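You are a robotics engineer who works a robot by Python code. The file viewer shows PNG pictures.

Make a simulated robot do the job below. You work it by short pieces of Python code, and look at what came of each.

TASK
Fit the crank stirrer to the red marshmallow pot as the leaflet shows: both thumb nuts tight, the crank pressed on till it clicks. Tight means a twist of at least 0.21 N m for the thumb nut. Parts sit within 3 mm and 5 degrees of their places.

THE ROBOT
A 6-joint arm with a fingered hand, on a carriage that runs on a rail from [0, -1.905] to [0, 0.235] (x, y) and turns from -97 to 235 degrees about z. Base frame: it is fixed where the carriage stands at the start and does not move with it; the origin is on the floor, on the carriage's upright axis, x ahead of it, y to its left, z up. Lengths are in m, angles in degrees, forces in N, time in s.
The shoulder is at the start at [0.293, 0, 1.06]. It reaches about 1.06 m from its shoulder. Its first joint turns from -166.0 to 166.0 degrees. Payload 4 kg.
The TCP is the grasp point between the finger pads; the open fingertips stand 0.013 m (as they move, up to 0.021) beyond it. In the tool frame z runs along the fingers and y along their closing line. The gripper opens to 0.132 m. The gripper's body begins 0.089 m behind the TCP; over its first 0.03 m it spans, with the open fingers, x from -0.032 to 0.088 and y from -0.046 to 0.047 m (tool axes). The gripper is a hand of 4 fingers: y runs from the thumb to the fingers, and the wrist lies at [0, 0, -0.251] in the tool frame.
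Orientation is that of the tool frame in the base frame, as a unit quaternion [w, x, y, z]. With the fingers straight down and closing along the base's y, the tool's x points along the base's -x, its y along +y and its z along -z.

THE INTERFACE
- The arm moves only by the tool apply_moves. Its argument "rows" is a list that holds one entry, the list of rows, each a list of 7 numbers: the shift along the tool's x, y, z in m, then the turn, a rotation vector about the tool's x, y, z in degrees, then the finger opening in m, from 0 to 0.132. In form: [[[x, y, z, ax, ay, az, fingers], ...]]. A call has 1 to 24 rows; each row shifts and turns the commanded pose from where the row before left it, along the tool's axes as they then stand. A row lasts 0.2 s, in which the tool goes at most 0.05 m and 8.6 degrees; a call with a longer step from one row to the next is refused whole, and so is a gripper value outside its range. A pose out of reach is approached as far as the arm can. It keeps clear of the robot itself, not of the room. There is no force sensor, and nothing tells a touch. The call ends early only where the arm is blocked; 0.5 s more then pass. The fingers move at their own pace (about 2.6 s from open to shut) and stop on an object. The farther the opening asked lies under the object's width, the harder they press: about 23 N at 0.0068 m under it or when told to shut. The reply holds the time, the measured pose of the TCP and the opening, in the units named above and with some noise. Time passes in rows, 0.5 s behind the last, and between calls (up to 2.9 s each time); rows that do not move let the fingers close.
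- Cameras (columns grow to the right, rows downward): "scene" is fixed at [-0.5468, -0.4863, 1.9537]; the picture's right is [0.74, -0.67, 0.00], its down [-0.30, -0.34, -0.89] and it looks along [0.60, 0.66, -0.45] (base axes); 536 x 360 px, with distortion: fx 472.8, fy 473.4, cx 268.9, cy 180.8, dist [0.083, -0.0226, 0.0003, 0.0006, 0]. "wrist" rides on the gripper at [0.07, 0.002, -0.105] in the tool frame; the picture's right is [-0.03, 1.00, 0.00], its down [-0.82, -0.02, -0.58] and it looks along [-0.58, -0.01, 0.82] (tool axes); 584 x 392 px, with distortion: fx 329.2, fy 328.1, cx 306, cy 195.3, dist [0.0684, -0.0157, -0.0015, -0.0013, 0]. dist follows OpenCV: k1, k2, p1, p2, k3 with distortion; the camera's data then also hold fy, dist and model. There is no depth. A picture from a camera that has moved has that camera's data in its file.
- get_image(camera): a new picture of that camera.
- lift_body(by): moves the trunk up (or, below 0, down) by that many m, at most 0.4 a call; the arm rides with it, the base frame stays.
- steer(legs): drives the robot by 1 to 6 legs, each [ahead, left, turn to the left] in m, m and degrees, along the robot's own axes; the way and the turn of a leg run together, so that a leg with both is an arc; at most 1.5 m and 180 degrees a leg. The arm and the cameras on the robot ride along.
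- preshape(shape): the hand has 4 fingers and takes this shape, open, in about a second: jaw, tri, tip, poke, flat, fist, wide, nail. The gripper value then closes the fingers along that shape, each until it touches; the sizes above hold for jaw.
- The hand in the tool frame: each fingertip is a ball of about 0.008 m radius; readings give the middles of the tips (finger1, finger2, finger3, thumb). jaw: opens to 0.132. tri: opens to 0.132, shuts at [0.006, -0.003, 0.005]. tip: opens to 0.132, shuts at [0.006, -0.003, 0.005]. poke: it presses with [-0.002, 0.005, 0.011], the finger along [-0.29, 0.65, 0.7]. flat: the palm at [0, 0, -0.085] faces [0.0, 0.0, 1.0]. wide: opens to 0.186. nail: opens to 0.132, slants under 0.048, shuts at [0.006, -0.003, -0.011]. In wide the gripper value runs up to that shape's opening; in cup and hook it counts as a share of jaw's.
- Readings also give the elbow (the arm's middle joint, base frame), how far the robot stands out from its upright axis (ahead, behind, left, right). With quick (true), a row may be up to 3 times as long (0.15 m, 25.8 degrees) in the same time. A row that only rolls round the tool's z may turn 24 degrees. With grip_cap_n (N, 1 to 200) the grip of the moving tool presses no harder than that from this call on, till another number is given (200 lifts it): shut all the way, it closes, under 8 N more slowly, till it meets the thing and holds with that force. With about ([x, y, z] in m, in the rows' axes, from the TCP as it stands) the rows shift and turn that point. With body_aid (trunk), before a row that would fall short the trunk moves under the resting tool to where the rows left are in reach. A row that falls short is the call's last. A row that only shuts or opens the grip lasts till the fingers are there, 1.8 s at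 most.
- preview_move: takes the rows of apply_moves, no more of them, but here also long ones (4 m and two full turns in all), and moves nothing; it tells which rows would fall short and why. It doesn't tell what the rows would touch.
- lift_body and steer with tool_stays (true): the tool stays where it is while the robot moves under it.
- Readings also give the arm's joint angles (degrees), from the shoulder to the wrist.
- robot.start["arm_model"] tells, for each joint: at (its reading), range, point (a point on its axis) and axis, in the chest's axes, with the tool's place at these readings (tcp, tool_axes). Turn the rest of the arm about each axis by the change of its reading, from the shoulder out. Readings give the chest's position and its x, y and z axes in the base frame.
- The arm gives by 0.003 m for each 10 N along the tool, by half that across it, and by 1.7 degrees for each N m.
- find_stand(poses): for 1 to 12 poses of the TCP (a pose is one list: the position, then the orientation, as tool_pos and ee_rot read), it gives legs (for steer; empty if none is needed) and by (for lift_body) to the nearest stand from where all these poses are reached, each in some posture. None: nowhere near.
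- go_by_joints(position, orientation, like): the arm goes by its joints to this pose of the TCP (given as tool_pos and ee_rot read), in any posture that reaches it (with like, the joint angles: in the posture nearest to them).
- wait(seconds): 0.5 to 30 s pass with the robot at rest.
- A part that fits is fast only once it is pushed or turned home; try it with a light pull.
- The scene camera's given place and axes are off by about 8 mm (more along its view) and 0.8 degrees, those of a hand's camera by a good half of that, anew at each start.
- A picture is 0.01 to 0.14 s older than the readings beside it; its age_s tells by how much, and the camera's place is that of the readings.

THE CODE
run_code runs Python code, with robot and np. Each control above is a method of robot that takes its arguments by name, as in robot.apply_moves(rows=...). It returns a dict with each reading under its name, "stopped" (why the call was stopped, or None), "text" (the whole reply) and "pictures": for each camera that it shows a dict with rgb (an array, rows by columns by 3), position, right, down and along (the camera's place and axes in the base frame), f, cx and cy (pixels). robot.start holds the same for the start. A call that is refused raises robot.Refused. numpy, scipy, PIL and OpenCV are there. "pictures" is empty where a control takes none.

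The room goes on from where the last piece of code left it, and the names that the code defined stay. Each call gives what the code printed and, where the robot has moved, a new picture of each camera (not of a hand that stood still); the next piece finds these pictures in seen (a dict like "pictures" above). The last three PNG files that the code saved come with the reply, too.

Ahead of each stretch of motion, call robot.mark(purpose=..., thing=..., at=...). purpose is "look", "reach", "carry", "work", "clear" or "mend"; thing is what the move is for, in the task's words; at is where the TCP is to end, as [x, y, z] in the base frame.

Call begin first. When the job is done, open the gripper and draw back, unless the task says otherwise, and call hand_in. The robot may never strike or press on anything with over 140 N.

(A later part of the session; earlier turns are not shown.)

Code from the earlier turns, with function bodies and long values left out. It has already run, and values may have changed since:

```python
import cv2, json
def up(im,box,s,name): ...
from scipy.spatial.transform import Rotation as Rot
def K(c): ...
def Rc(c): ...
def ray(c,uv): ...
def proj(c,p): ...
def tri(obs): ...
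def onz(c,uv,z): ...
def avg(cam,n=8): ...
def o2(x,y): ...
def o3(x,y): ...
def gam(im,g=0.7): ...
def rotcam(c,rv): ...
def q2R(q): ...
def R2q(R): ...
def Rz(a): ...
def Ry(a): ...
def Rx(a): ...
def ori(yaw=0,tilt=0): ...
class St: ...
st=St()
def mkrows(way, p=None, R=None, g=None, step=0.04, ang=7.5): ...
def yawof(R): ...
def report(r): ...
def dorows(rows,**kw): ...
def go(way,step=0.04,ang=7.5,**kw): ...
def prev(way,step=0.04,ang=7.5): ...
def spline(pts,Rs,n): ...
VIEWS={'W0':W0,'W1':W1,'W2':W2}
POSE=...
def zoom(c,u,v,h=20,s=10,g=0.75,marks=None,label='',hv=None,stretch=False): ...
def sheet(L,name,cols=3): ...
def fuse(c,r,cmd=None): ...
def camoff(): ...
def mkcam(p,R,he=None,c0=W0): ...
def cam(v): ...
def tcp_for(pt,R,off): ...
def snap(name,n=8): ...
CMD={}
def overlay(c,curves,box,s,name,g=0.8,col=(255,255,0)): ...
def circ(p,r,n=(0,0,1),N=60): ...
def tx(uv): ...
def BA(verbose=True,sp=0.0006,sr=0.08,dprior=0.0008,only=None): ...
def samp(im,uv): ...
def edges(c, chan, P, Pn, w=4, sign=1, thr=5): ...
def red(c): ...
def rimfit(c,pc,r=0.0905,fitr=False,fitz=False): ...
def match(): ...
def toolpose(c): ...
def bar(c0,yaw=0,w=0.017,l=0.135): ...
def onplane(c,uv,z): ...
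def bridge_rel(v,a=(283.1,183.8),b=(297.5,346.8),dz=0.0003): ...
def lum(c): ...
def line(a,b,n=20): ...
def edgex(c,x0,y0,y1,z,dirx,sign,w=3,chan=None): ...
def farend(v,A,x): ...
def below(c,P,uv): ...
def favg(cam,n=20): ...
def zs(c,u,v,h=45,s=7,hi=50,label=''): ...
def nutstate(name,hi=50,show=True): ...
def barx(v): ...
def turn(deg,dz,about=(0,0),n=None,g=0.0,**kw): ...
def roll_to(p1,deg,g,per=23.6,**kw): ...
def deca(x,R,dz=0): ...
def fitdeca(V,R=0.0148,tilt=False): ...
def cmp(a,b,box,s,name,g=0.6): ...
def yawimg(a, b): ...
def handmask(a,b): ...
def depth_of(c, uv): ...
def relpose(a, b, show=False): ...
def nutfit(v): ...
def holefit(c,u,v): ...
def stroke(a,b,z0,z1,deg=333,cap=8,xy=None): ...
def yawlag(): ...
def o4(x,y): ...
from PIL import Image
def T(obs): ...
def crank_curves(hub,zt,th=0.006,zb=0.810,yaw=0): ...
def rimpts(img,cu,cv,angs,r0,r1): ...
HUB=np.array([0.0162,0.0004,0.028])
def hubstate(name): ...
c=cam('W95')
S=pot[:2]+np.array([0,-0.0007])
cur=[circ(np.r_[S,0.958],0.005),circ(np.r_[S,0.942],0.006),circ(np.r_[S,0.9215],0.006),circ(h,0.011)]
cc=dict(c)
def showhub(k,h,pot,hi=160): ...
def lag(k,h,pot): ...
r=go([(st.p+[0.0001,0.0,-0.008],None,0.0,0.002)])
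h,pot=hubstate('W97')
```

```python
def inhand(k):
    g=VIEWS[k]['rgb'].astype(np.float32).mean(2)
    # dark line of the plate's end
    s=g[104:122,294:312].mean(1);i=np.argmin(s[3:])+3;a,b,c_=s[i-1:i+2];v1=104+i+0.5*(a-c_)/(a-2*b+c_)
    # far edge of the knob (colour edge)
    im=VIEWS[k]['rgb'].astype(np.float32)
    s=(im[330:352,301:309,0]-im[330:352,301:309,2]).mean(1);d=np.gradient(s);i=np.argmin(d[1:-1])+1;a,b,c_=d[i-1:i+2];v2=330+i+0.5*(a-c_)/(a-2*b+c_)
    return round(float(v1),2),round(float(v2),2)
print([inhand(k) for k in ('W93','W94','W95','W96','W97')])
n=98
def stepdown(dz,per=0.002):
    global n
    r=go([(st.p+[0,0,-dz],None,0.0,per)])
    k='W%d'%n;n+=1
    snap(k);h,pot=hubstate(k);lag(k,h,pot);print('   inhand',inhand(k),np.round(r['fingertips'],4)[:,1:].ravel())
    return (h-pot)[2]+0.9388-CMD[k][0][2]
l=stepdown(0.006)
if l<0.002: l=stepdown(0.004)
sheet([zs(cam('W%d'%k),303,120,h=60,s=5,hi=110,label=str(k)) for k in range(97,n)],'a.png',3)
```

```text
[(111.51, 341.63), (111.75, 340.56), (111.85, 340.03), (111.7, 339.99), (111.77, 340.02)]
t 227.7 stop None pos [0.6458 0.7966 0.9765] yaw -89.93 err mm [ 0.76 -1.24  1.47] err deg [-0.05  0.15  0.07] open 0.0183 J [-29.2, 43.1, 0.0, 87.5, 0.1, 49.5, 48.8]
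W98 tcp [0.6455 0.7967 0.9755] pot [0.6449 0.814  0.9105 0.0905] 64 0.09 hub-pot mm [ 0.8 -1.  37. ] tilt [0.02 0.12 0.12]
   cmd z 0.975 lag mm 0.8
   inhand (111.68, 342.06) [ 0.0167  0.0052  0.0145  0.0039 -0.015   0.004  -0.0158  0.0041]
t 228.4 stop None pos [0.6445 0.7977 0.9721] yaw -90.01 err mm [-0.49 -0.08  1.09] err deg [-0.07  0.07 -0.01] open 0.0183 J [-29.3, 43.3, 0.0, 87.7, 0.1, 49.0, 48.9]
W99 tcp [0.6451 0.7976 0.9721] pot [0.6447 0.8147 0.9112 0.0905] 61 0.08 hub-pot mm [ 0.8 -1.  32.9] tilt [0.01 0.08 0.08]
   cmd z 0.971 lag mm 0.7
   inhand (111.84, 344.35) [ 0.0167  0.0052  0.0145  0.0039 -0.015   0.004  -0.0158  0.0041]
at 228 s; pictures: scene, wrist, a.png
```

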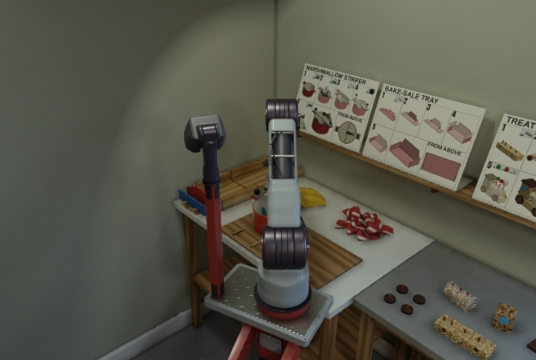

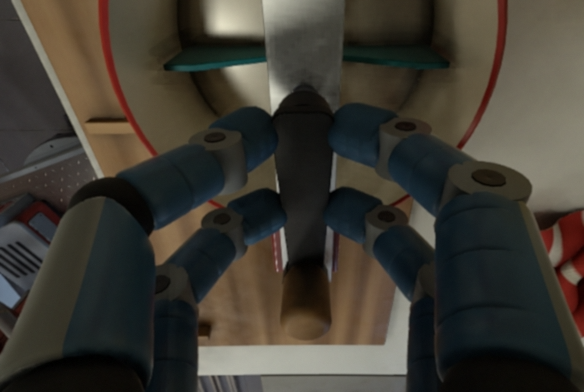

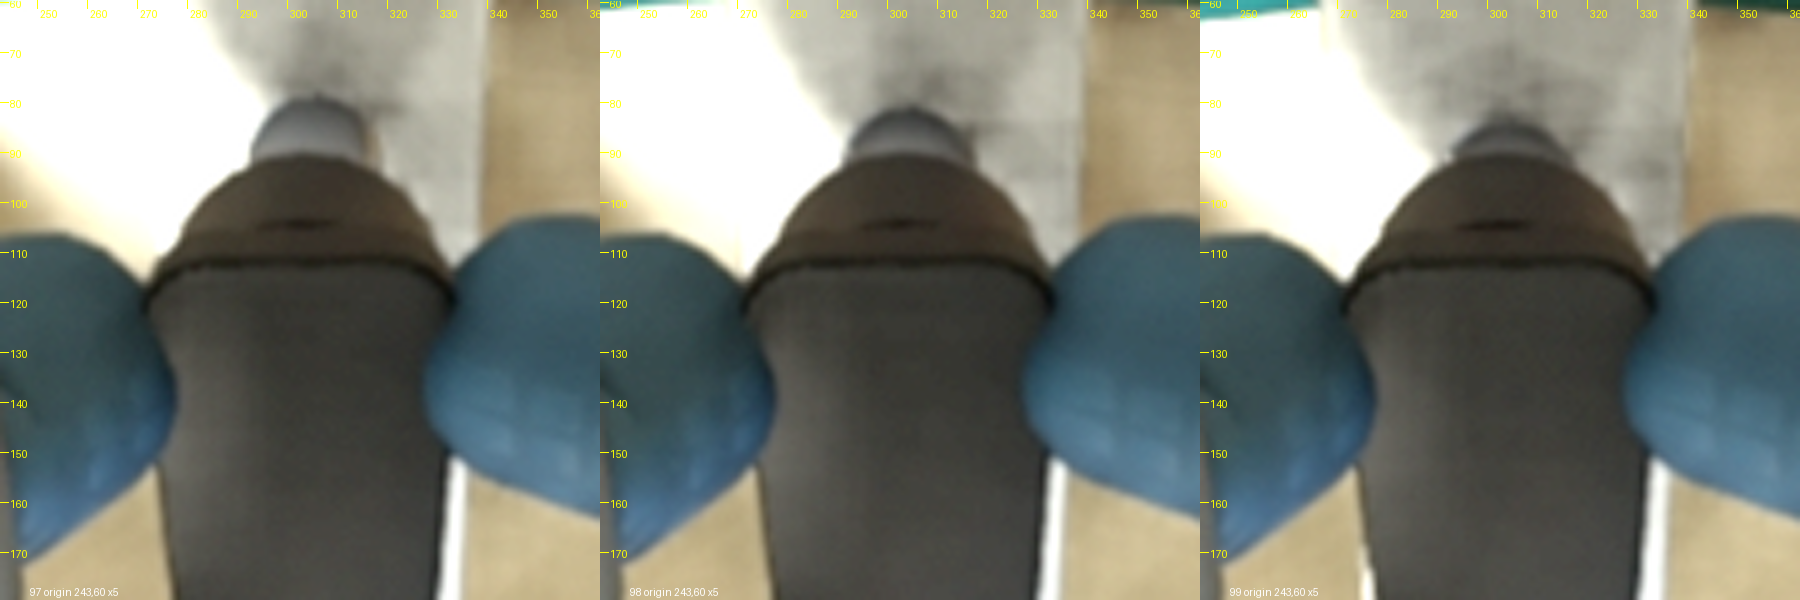

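```python
n0=n
for i in range(3):
    l=stepdown(0.003,0.0015)
    if l>0.0055 or abs(inhand('W%d'%(n-1))[0]-111.8)>1.0: break
sheet([zs(cam('W%d'%k),303,210,h=140,s=2,hi=110,label=str(k)) for k in range(n0-1,n)]+[zs(cam('W%d'%k),303,110,h=40,s=7,hi=110,label=str(k)) for k in range(n0-1,n)],'a.png',n-n0+1)
```

```text
t 229.3 stop None pos [0.6447 0.7975 0.9697] yaw -90.03 err mm [-0.29 -0.26  1.68] err deg [ 0.1   0.06 -0.02] open 0.0185 J [-29.2, 43.5, 0.0, 87.8, 0.2, 48.7, 48.8]
W100 tcp [0.6448 0.797  0.9702] pot [0.6446 0.8142 0.911  0.0905] 62 0.09 hub-pot mm [ 0.6 -0.9 31.2] tilt [0.13 0.03 0.07]
   cmd z 0.968 lag mm 2.0
   inhand (112.38, 346.17) [ 0.016   0.0039  0.0145  0.0039 -0.015   0.004  -0.0158  0.0041]
t 230.1 stop None pos [0.6447 0.7975 0.9694] yaw -90.01 err mm [-0.25 -0.27  4.42] err deg [ 0.15  0.05 -0.01] open 0.0185 J [-29.2, 43.5, 0.0, 87.8, 0.2, 48.6, 48.7]
W101 tcp [0.6449 0.797  0.9699] pot [0.6446 0.8142 0.911  0.0905] 63 0.08 hub-pot mm [ 0.7 -0.9 30.9] tilt [ 0.2  -0.02  0.08]
   cmd z 0.965 lag mm 4.7
   inhand (112.8, 346.96) [ 0.0159  0.0034  0.0145  0.0039 -0.015   0.004  -0.0158  0.0041]
t 230.6 stop None pos [0.6449 0.7976 0.969 ] yaw -90.02 err mm [-0.08 -0.15  7.04] err deg [ 0.22  0.   -0.02] open 0.0186 J [-29.2, 43.5, 0.0, 87.8, 0.2, 48.5, 48.7]
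W102 tcp [0.6454 0.7972 0.9693] pot [0.6451 0.8144 0.9106 0.0905] 63 0.07 hub-pot mm [ 0.8 -0.8 30.7] tilt [ 0.23 -0.04  0.07]
   cmd z 0.962 lag mm 7.5
   inhand (113.16, 347.12) [ 0.0159  0.0034  0.0145  0.0039 -0.015   0.004  -0.0158  0.0041]
at 231 s; pictures: scene, wrist
```

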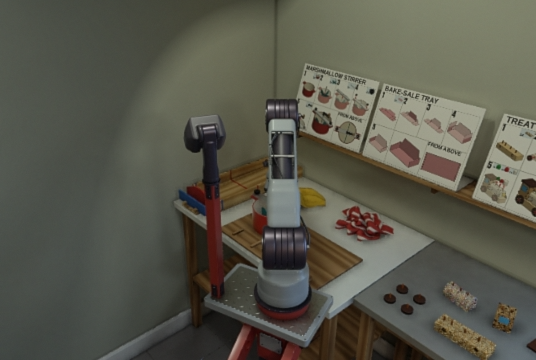

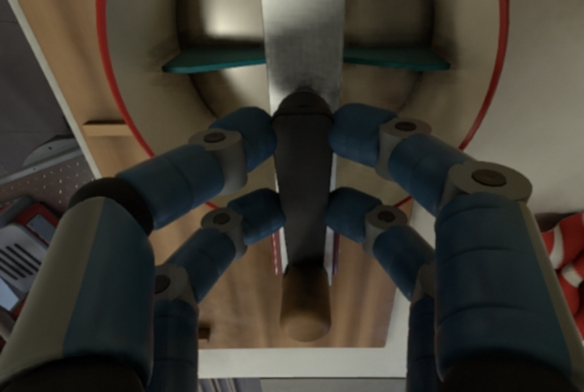

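```python
l=stepdown(0.003,0.0015)
sheet([zs(cam('W%d'%k),303,105,h=40,s=6,hi=110,label=str(k)) for k in (99,100,102,103)],'c.png',4)
```

```text
t 231.2 stop None pos [0.6449 0.798  0.9683] yaw -90.03 err mm [-0.12  0.22  9.26] err deg [ 0.36 -0.03 -0.03] open 0.0187 J [-29.2, 43.6, 0.0, 87.8, 0.2, 48.4, 48.7]
W103 tcp [0.6455 0.7974 0.9687] pot [0.645  0.8146 0.9105 0.0905] 60 0.11 hub-pot mm [ 0.9 -0.9 30.3] tilt [ 0.34 -0.1   0.07]
   cmd z 0.959 lag mm 10.1
   inhand (113.81, 347.96) [ 0.0159  0.0034  0.0144  0.0038 -0.015   0.004  -0.0158  0.0041]
at 231 s; pictures: scene, wrist, c.png
```

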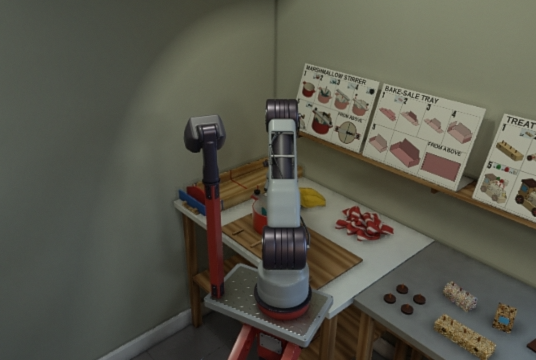

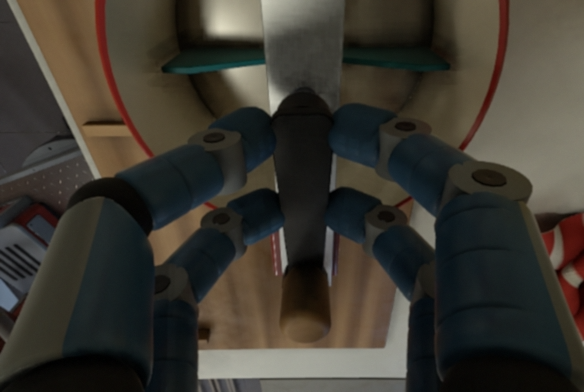

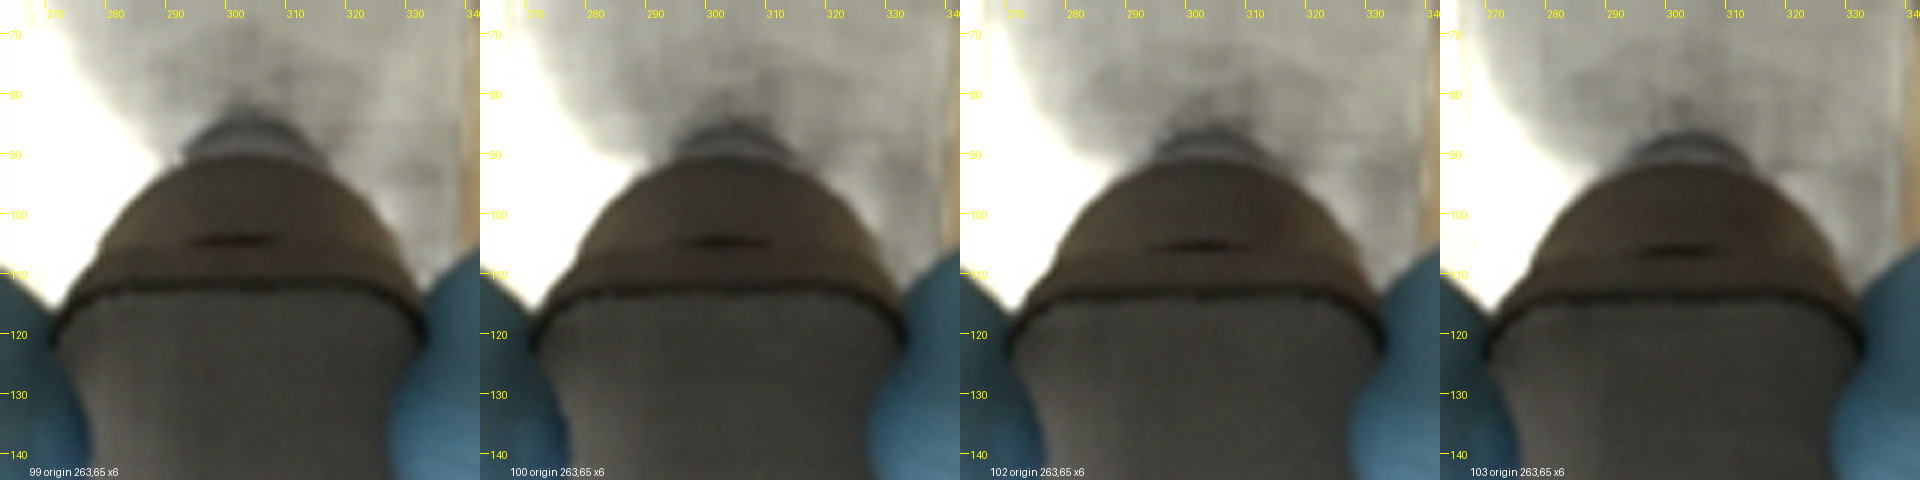

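```python
r=go([(st.p+[0,0,0.010],None,0.0,0.005),(st.p+[0,0,0.0145],None,0.0,0.0023)])
k='W104';snap(k);h,pot=hubstate(k);lag(k,h,pot);print(inhand(k));n=105
L=[]
for k in ('W98','W100','W104'):
    c=cam(k);a=np.clip(c['rgb'].astype(np.float32)*255/130,0,255).astype(np.uint8)[30:120,140:480]
    L.append(Image.fromarray(cv2.resize(a,None,fx=5,fy=5,interpolation=cv2.INTER_CUBIC)))
sheet(L,'d.png',1)
```

```text
t 232.4 stop None pos [0.6443 0.7969 0.9736] yaw -89.99 err mm [-0.72 -0.88  0.05] err deg [0.04 0.04 0.01] open 0.019 J [-29.2, 43.2, 0.0, 87.7, 0.1, 49.1, 48.8]
W104 tcp [0.6446 0.797  0.9734] pot [0.6444 0.8142 0.9118 0.0905] 61 0.09 hub-pot mm [ 0.6 -0.9 33.6] tilt [0.06 0.06 0.04]
   cmd z 0.9735 lag mm -1.1
(111.47, 344.28)
at 232 s; pictures: scene, wrist, d.png
```

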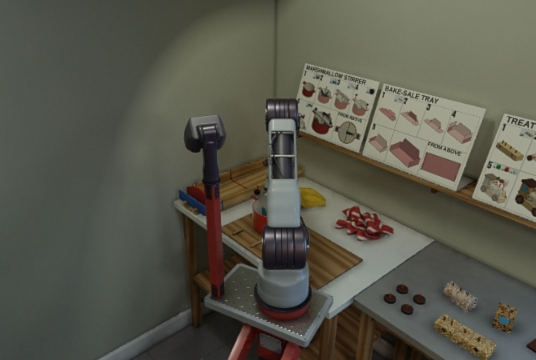

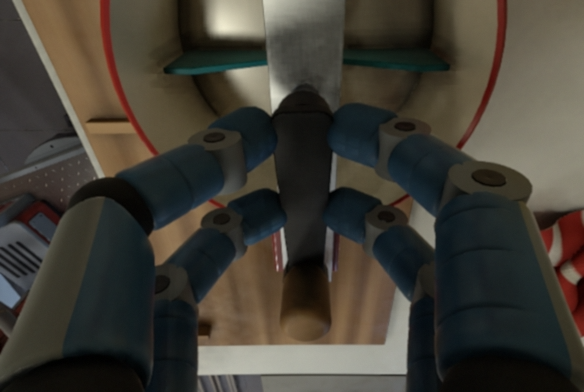

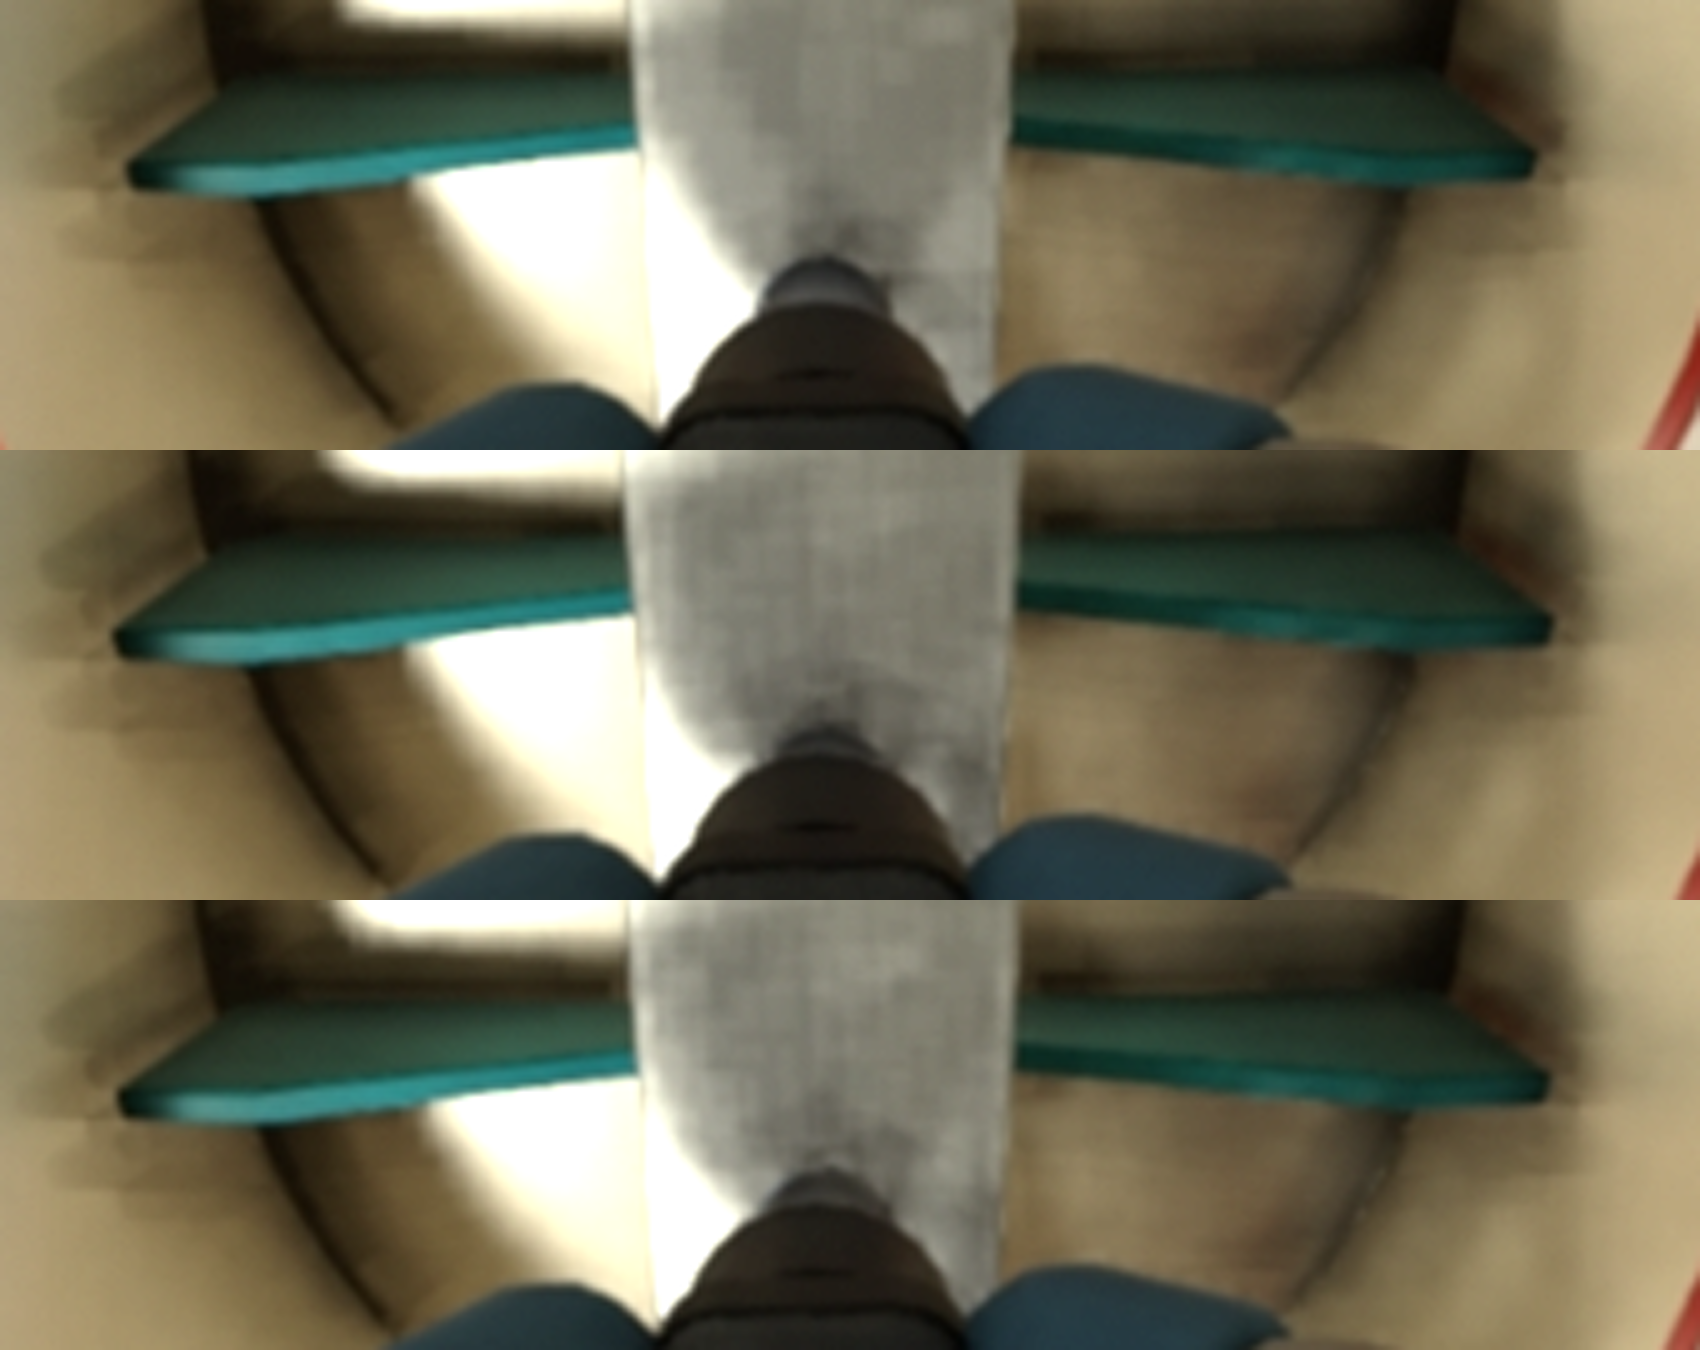

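```python
r=go([(st.p+[0,0,0.0035],None,0.0,0.0018)])
k='W105';snap(k);h,pot=hubstate(k);lag(k,h,pot);print(inhand(k));n=106
def span(k):
    im=VIEWS[k]['rgb'].astype(np.float32);t=im[...,0]
    out=[]
    for (u0,u1,sg) in ((155,185,-1),(435,460,1)):
        best=[]
        for v in range(56,76):
            s=t[v,u0:u1];d=sg*np.gradient(s)
            # outermost strong edge from dark blade to bright wall
            lo=s.min();hi=s[:3].mean() if sg<0 else s[-3:].mean()
            if lo>0.35*hi: continue
            th=(lo+hi)/2
            idx=np.where(s<th)[0]
            if sg<0: i=idx[0];x=i-(th-s[i])/(s[i-1]-s[i]) if i>0 else i
            else: i=idx[-1];x=i+(th-s[i])/(s[i+1]-s[i]) if i<len(s)-1 else i
            best.append((u0+x,v))
        best=np.array(best);j=np.argmax(sg*best[:,0]);out.append(best[j])
    return np.round(out,2).tolist(),round(out[1][0]-out[0][0],2)
for k in ('W97','W98','W99','W100','W101','W102','W103','W104','W105'): print(k,span(k),inhand(k)[0])
L=[]
for k in ('W98','W100','W105'):
    c=cam(k);a=np.clip(c['rgb'].astype(np.float32)*255/130,0,255).astype(np.uint8)[30:120,140:480]
    L.append(Image.fromarray(cv2.resize(a,None,fx=5,fy=5,interpolation=cv2.INTER_CUBIC)))
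sheet(L,'e.png',1)
```

```text
t 233.0 stop None pos [0.6446 0.7971 0.9753] yaw -90.10 err mm [-0.42 -0.75 -1.69] err deg [-0.    0.18 -0.1 ] open 0.019 J [-29.2, 43.0, 0.0, 87.6, 0.1, 49.4, 48.8]
W105 tcp [0.6447 0.7975 0.9756] pot [0.6444 0.8145 0.9109 0.0905] 67 0.07 hub-pot mm [ 0.7 -0.8 36.7] tilt [ 0.04  0.13 -0.01]
   cmd z 0.977 lag mm -1.5
(111.41, 342.37)
W97 ([[168.05, 61.0], [448.92, 56.0]], np.float64(280.87)) 111.77
W98 ([[164.71, 63.0], [451.75, 57.0]], np.float64(287.04)) 111.68
W99 ([[162.91, 65.0], [452.5, 56.0]], np.float64(289.59)) 111.84
W100 ([[161.98, 67.0], [452.11, 56.0]], np.float64(290.13)) 112.38
W101 ([[161.62, 67.0], [451.96, 56.0]], np.float64(290.33)) 112.8
W102 ([[161.25, 67.0], [451.72, 56.0]], np.float64(290.48)) 113.16
W103 ([[160.92, 68.0], [452.28, 56.0]], np.float64(291.35)) 113.81
W104 ([[162.92, 69.0], [451.42, 60.0]], np.float64(288.49)) 111.47
W105 ([[162.91, 69.0], [451.56, 60.0]], np.float64(288.65)) 111.41
at 233 s; pictures: scene, wrist, e.png
```

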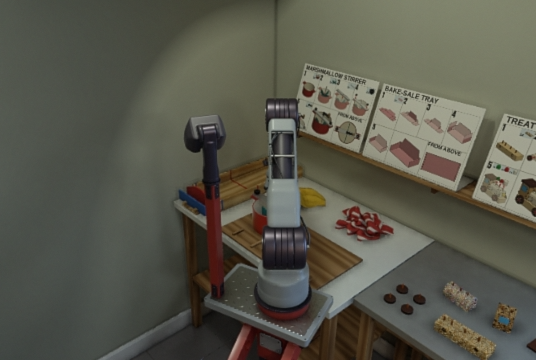

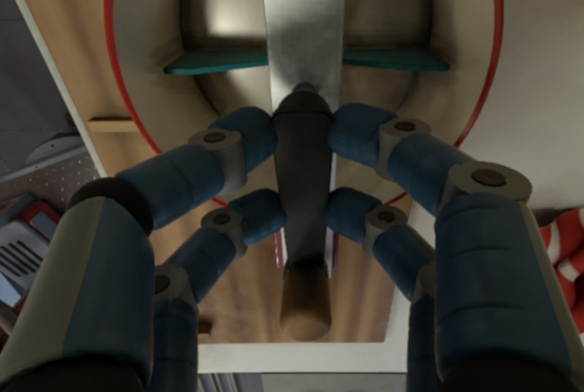

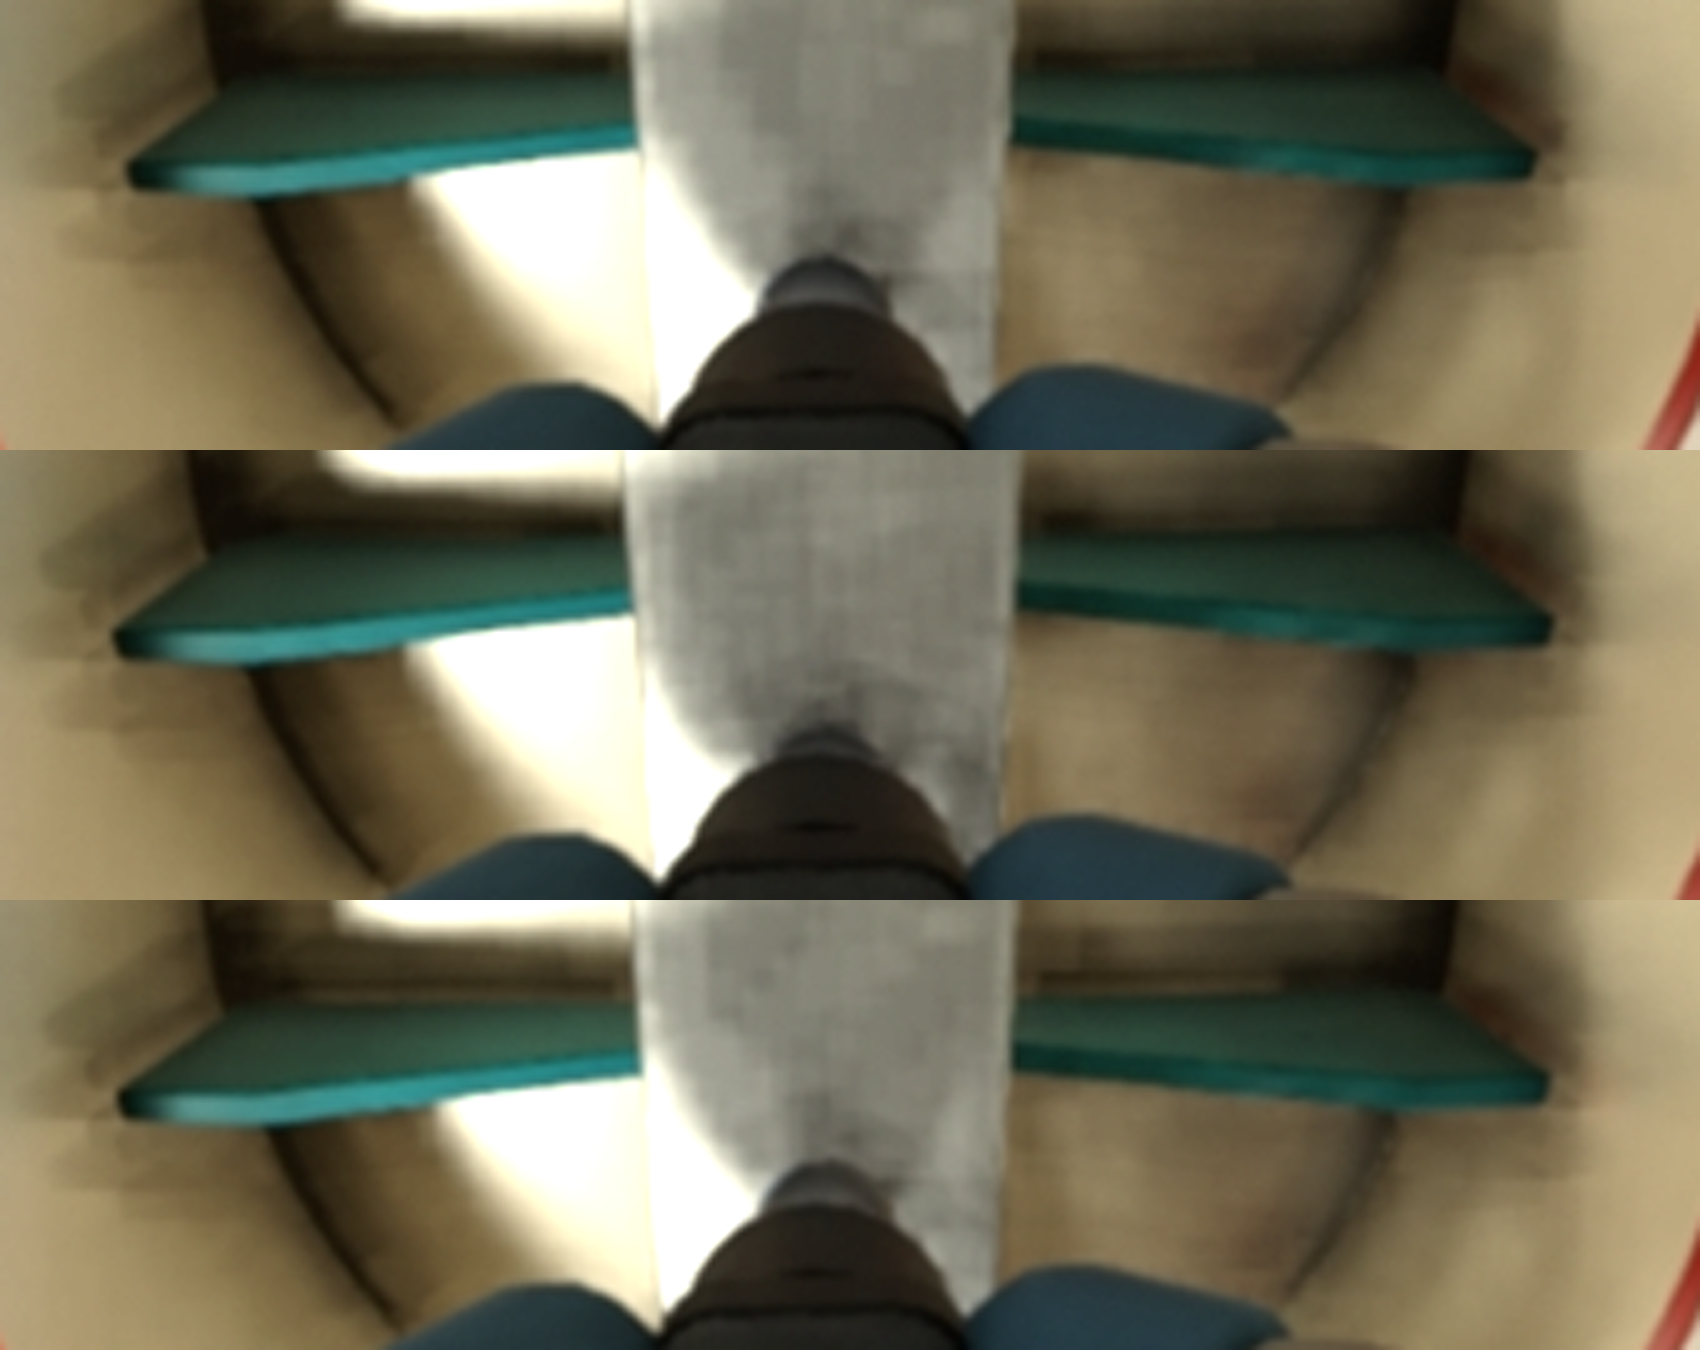

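```python
r=go([(np.r_[st.p[:2]+[-0.0002,0.0002],0.9695],None,0.0,0.0025)])
k='W106';snap(k);h,pot=hubstate(k);lag(k,h,pot);print(inhand(k),span(k));n=107
```

```text
t 234.2 stop None pos [0.6437 0.7967 0.9709] yaw -89.91 err mm [-1.09 -1.33  1.39] err deg [0.01 0.13 0.09] open 0.019 J [-29.2, 43.5, 0.0, 87.7, 0.2, 48.8, 48.8]
W106 tcp [0.6453 0.7972 0.9696] pot [0.6448 0.8139 0.9101 0.0905] 61 0.08 hub-pot mm [ 0.9 -0.5 31.5] tilt [0.09 0.15 0.08]
   cmd z 0.9695 lag mm 0.8
(112.06, 345.89) ([[162.02, 67.0], [452.39, 56.0]], np.float64(290.37))
at 234 s; pictures: scene, wrist
```

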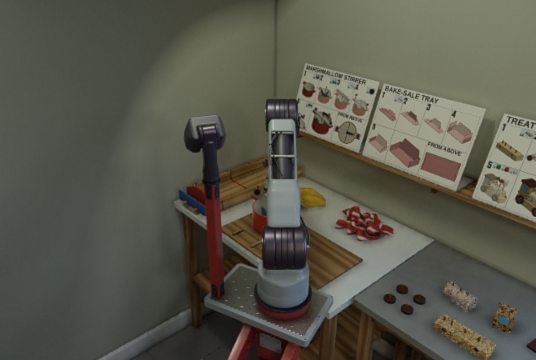

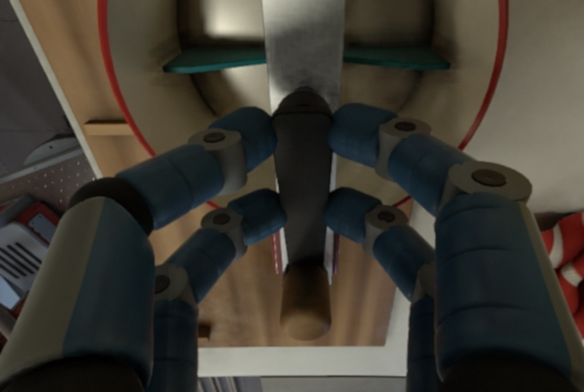

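```python
robot.mark(purpose='clear',thing='crank',at=[0.56,0.875,1.15])
r=dorows([[0,0,0,0,0,0,0.048]])
print(np.round(r['fingertips'],4))
p=st.p.copy()
sp=spline([p+[0,0,0.04],p+[-0.008,0.008,0.085],[0.60,0.84,1.12],[0.56,0.875,1.15]],[st.R]*4,5)
way=[(p+[0,0,0.012],None,0.06,0.02),(p+[0,0,0.04],None,0.075,0.03)]+[(q,None,0.11,0.05) for q,R in sp]
rows=mkrows(way)[0]
pv=robot.preview_move(rows=[rows]);print(pv['text'][:200])
assert 'every row is in reach' in pv['text']
r=dorows(rows)
snap('W107');c=cam('W107')
a=np.clip(c['rgb'].astype(np.float32)*255/170,0,255).astype(np.uint8)
Image.fromarray(a).resize((1460,980),Image.LANCZOS).save('f.png')
```

```text
t 235.6 stop None pos [0.6447 0.7961 0.9693] yaw -89.96 err mm [-0.07 -1.92 -0.18] err deg [-0.09  0.2   0.04] open 0.048 J [-29.3, 43.6, 0.0, 87.7, 0.1, 48.8, 48.9]
[[ 0.018   0.0321  0.005 ]
 [-0.0184  0.0309  0.005 ]
 [-0.0182 -0.031   0.0044]
 [ 0.018  -0.0318  0.005 ]]
every row is in reach
fingertips at the last pose, as now bent (base frame): [[0.593, 0.892, 1.145], [0.592, 0.856, 1.145], [0.53, 0.856, 1.145], [0.529, 0.892, 1.145]]
t 237.5 stop None pos [0.5597 0.8731 1.151 ] yaw -89.98 err mm [-0.31 -1.94  0.96] err deg [-0.05  0.05  0.02] open 0.1077 J [-39.5, 34.6, 0.0, 74.2, 0.0, 71.3, 59.2]
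at 238 s; pictures: scene, wrist, f.png
```

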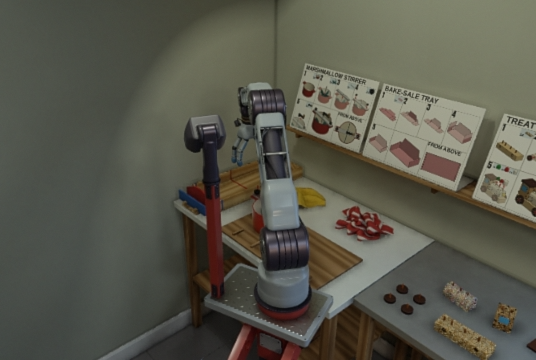

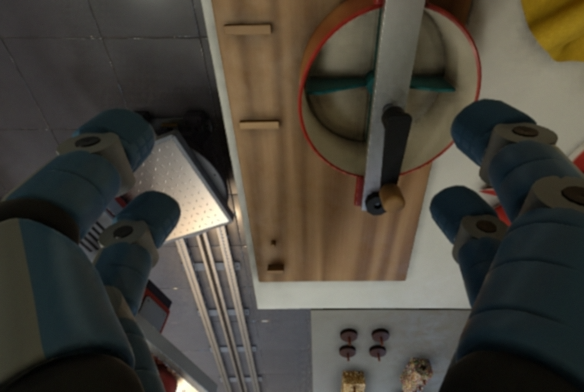

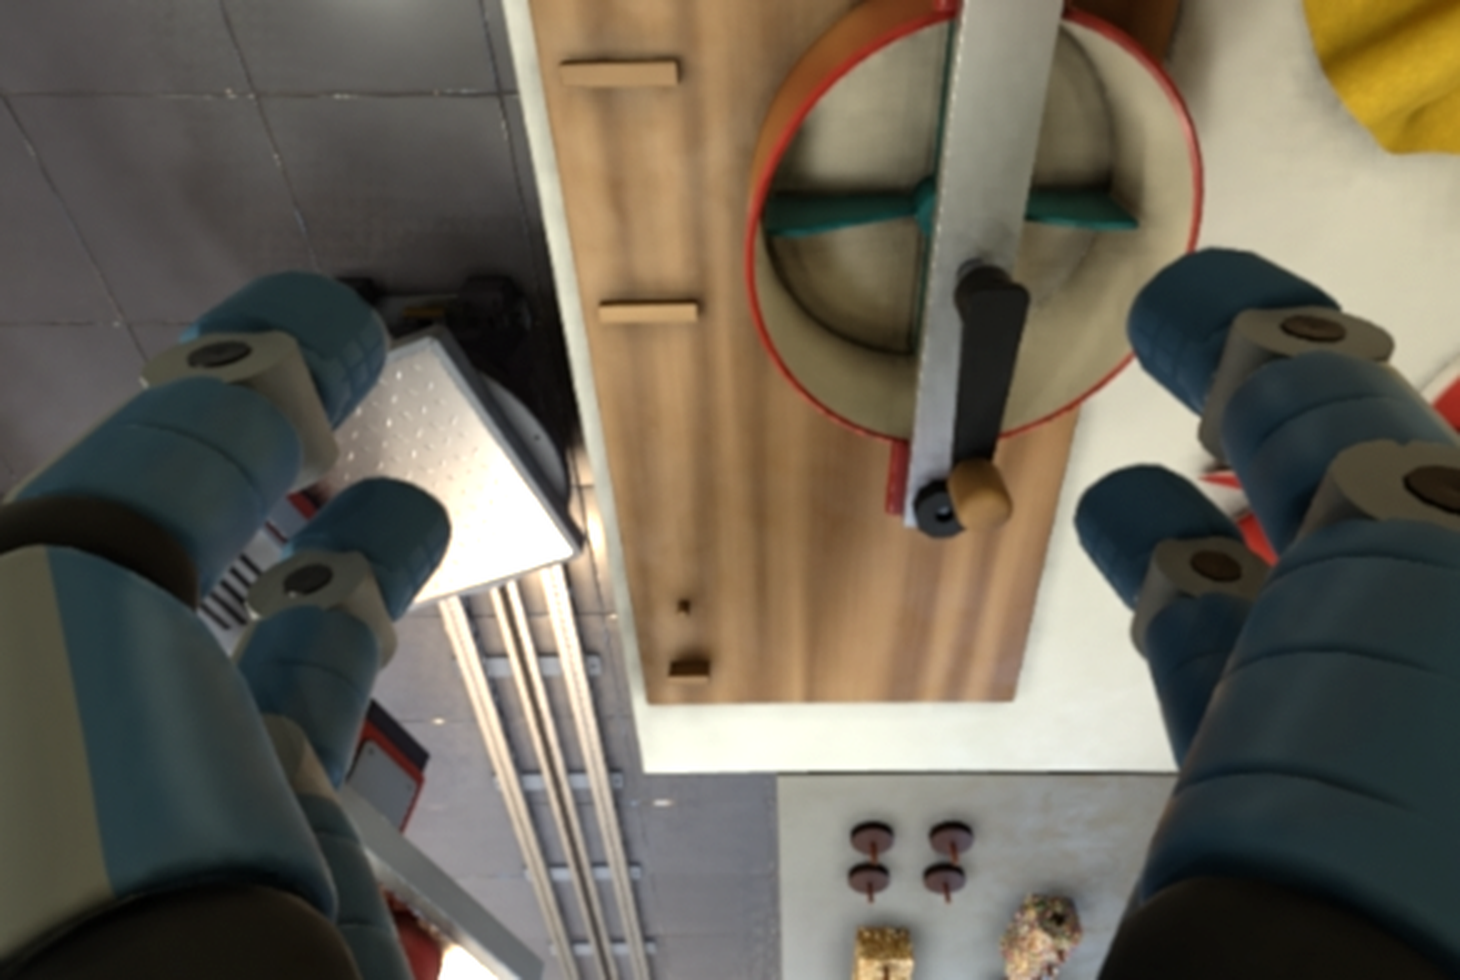

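```python
c=cam('W107');f=rimfit(c,[0.6446,0.8137,0.9113],fitz=True);print(f)
pot=f[0][:3];dz=pot[2]-0.9113;S=pot[:2]
cur=crank_curves((S[0],S[1]-0.0005),0.9113+0.032+0.024+dz,th=0.005,zb=0.9113+0.032+dz)[:1]+[circ(np.r_[S,0.9433+dz],0.011),circ(np.r_[S[0],S[1]-0.116,0.9375+dz],0.012),circ(np.r_[S[0],S[1]-0.0705,0.863+0.1333+dz],0.008),
  np.array([[S[0]-0.086,S[1],0.86],[S[0]+0.086,S[1],0.86]])]
cc=dict(c);cc['rgb']=np.clip(c['rgb'].astype(np.float32)*255/130,0,255).astype(np.uint8)
A=overlay(cc,cur,(295,60,475,225),5,None);B=overlay(cc,[],(295,60,475,225),5,None)
sheet([A,B],'g.png',2)
s=avg('scene',12)
L=[zoom(s,340,108,h=48,s=9,g=0.9),zoom(s,262,205,h=48,s=9,g=0.7)]
sheet(L,'h.png',2)
```

```text
(array([0.6428, 0.8143, 0.9115, 0.0905]), 175, np.float64(0.13758112243015452))
at 238 s; pictures: g.png, h.png
```

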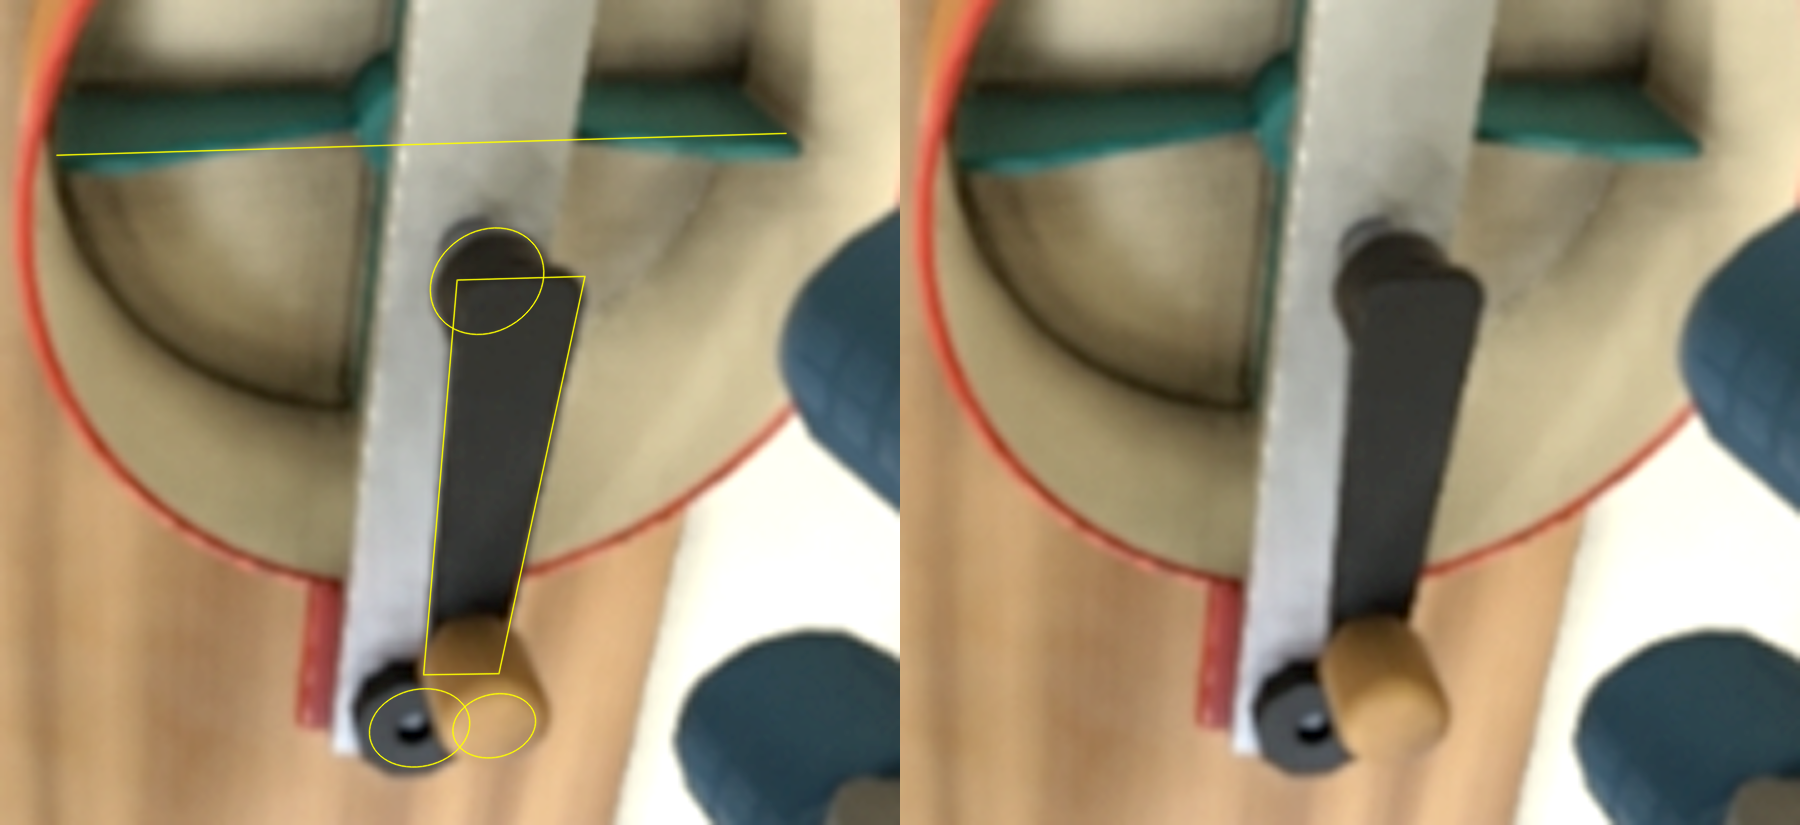

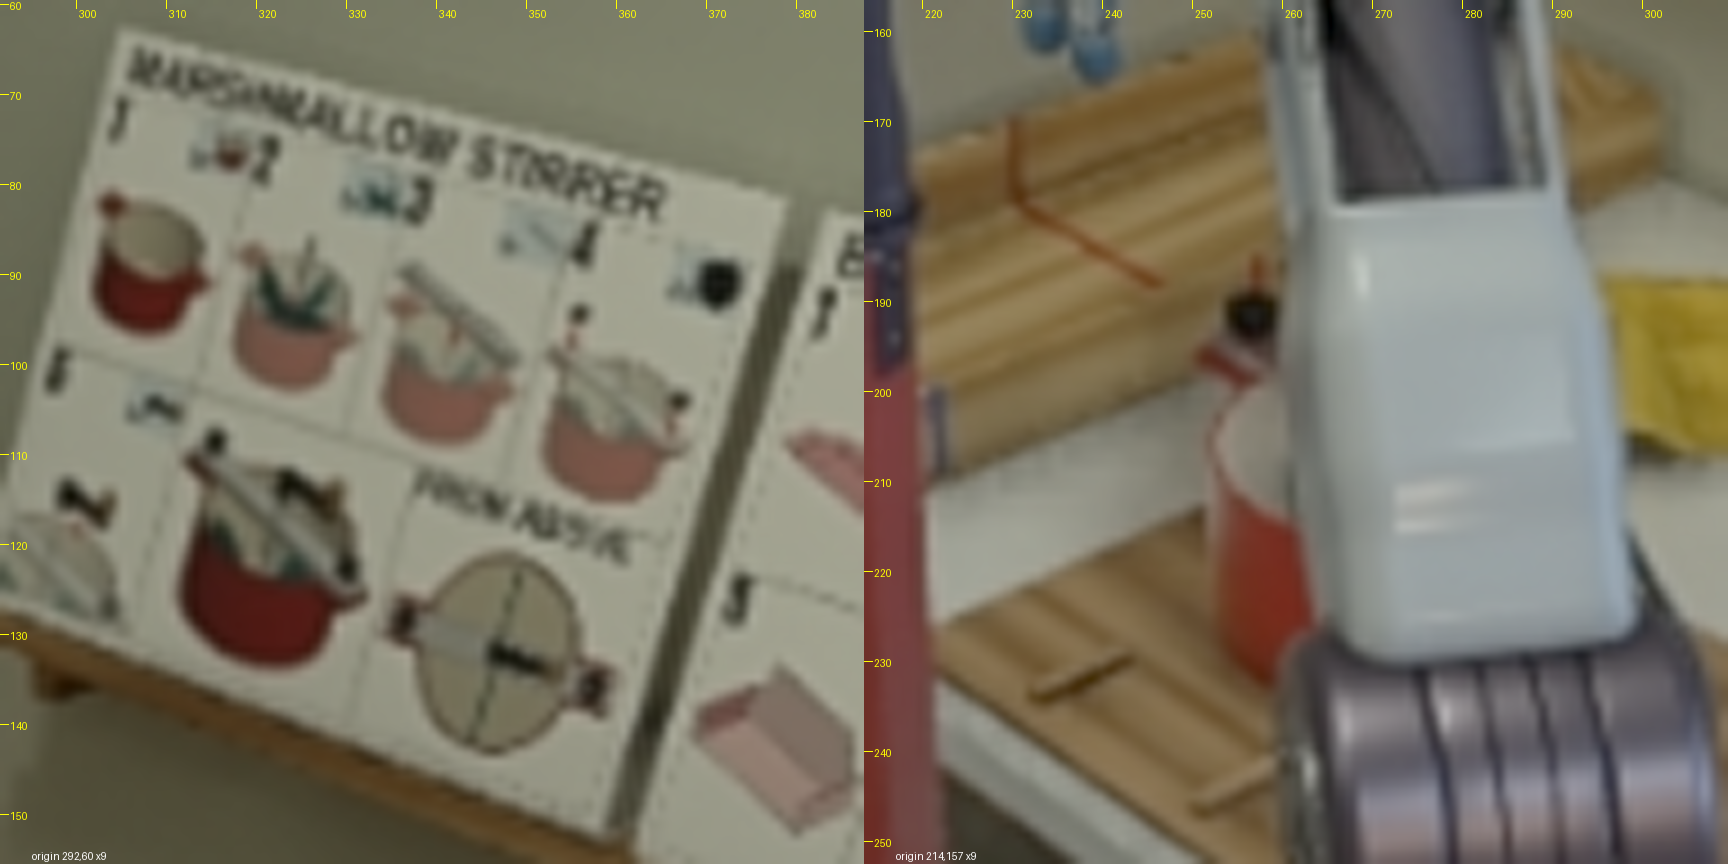

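Request:
hand_in()

```text
Handed in.
```

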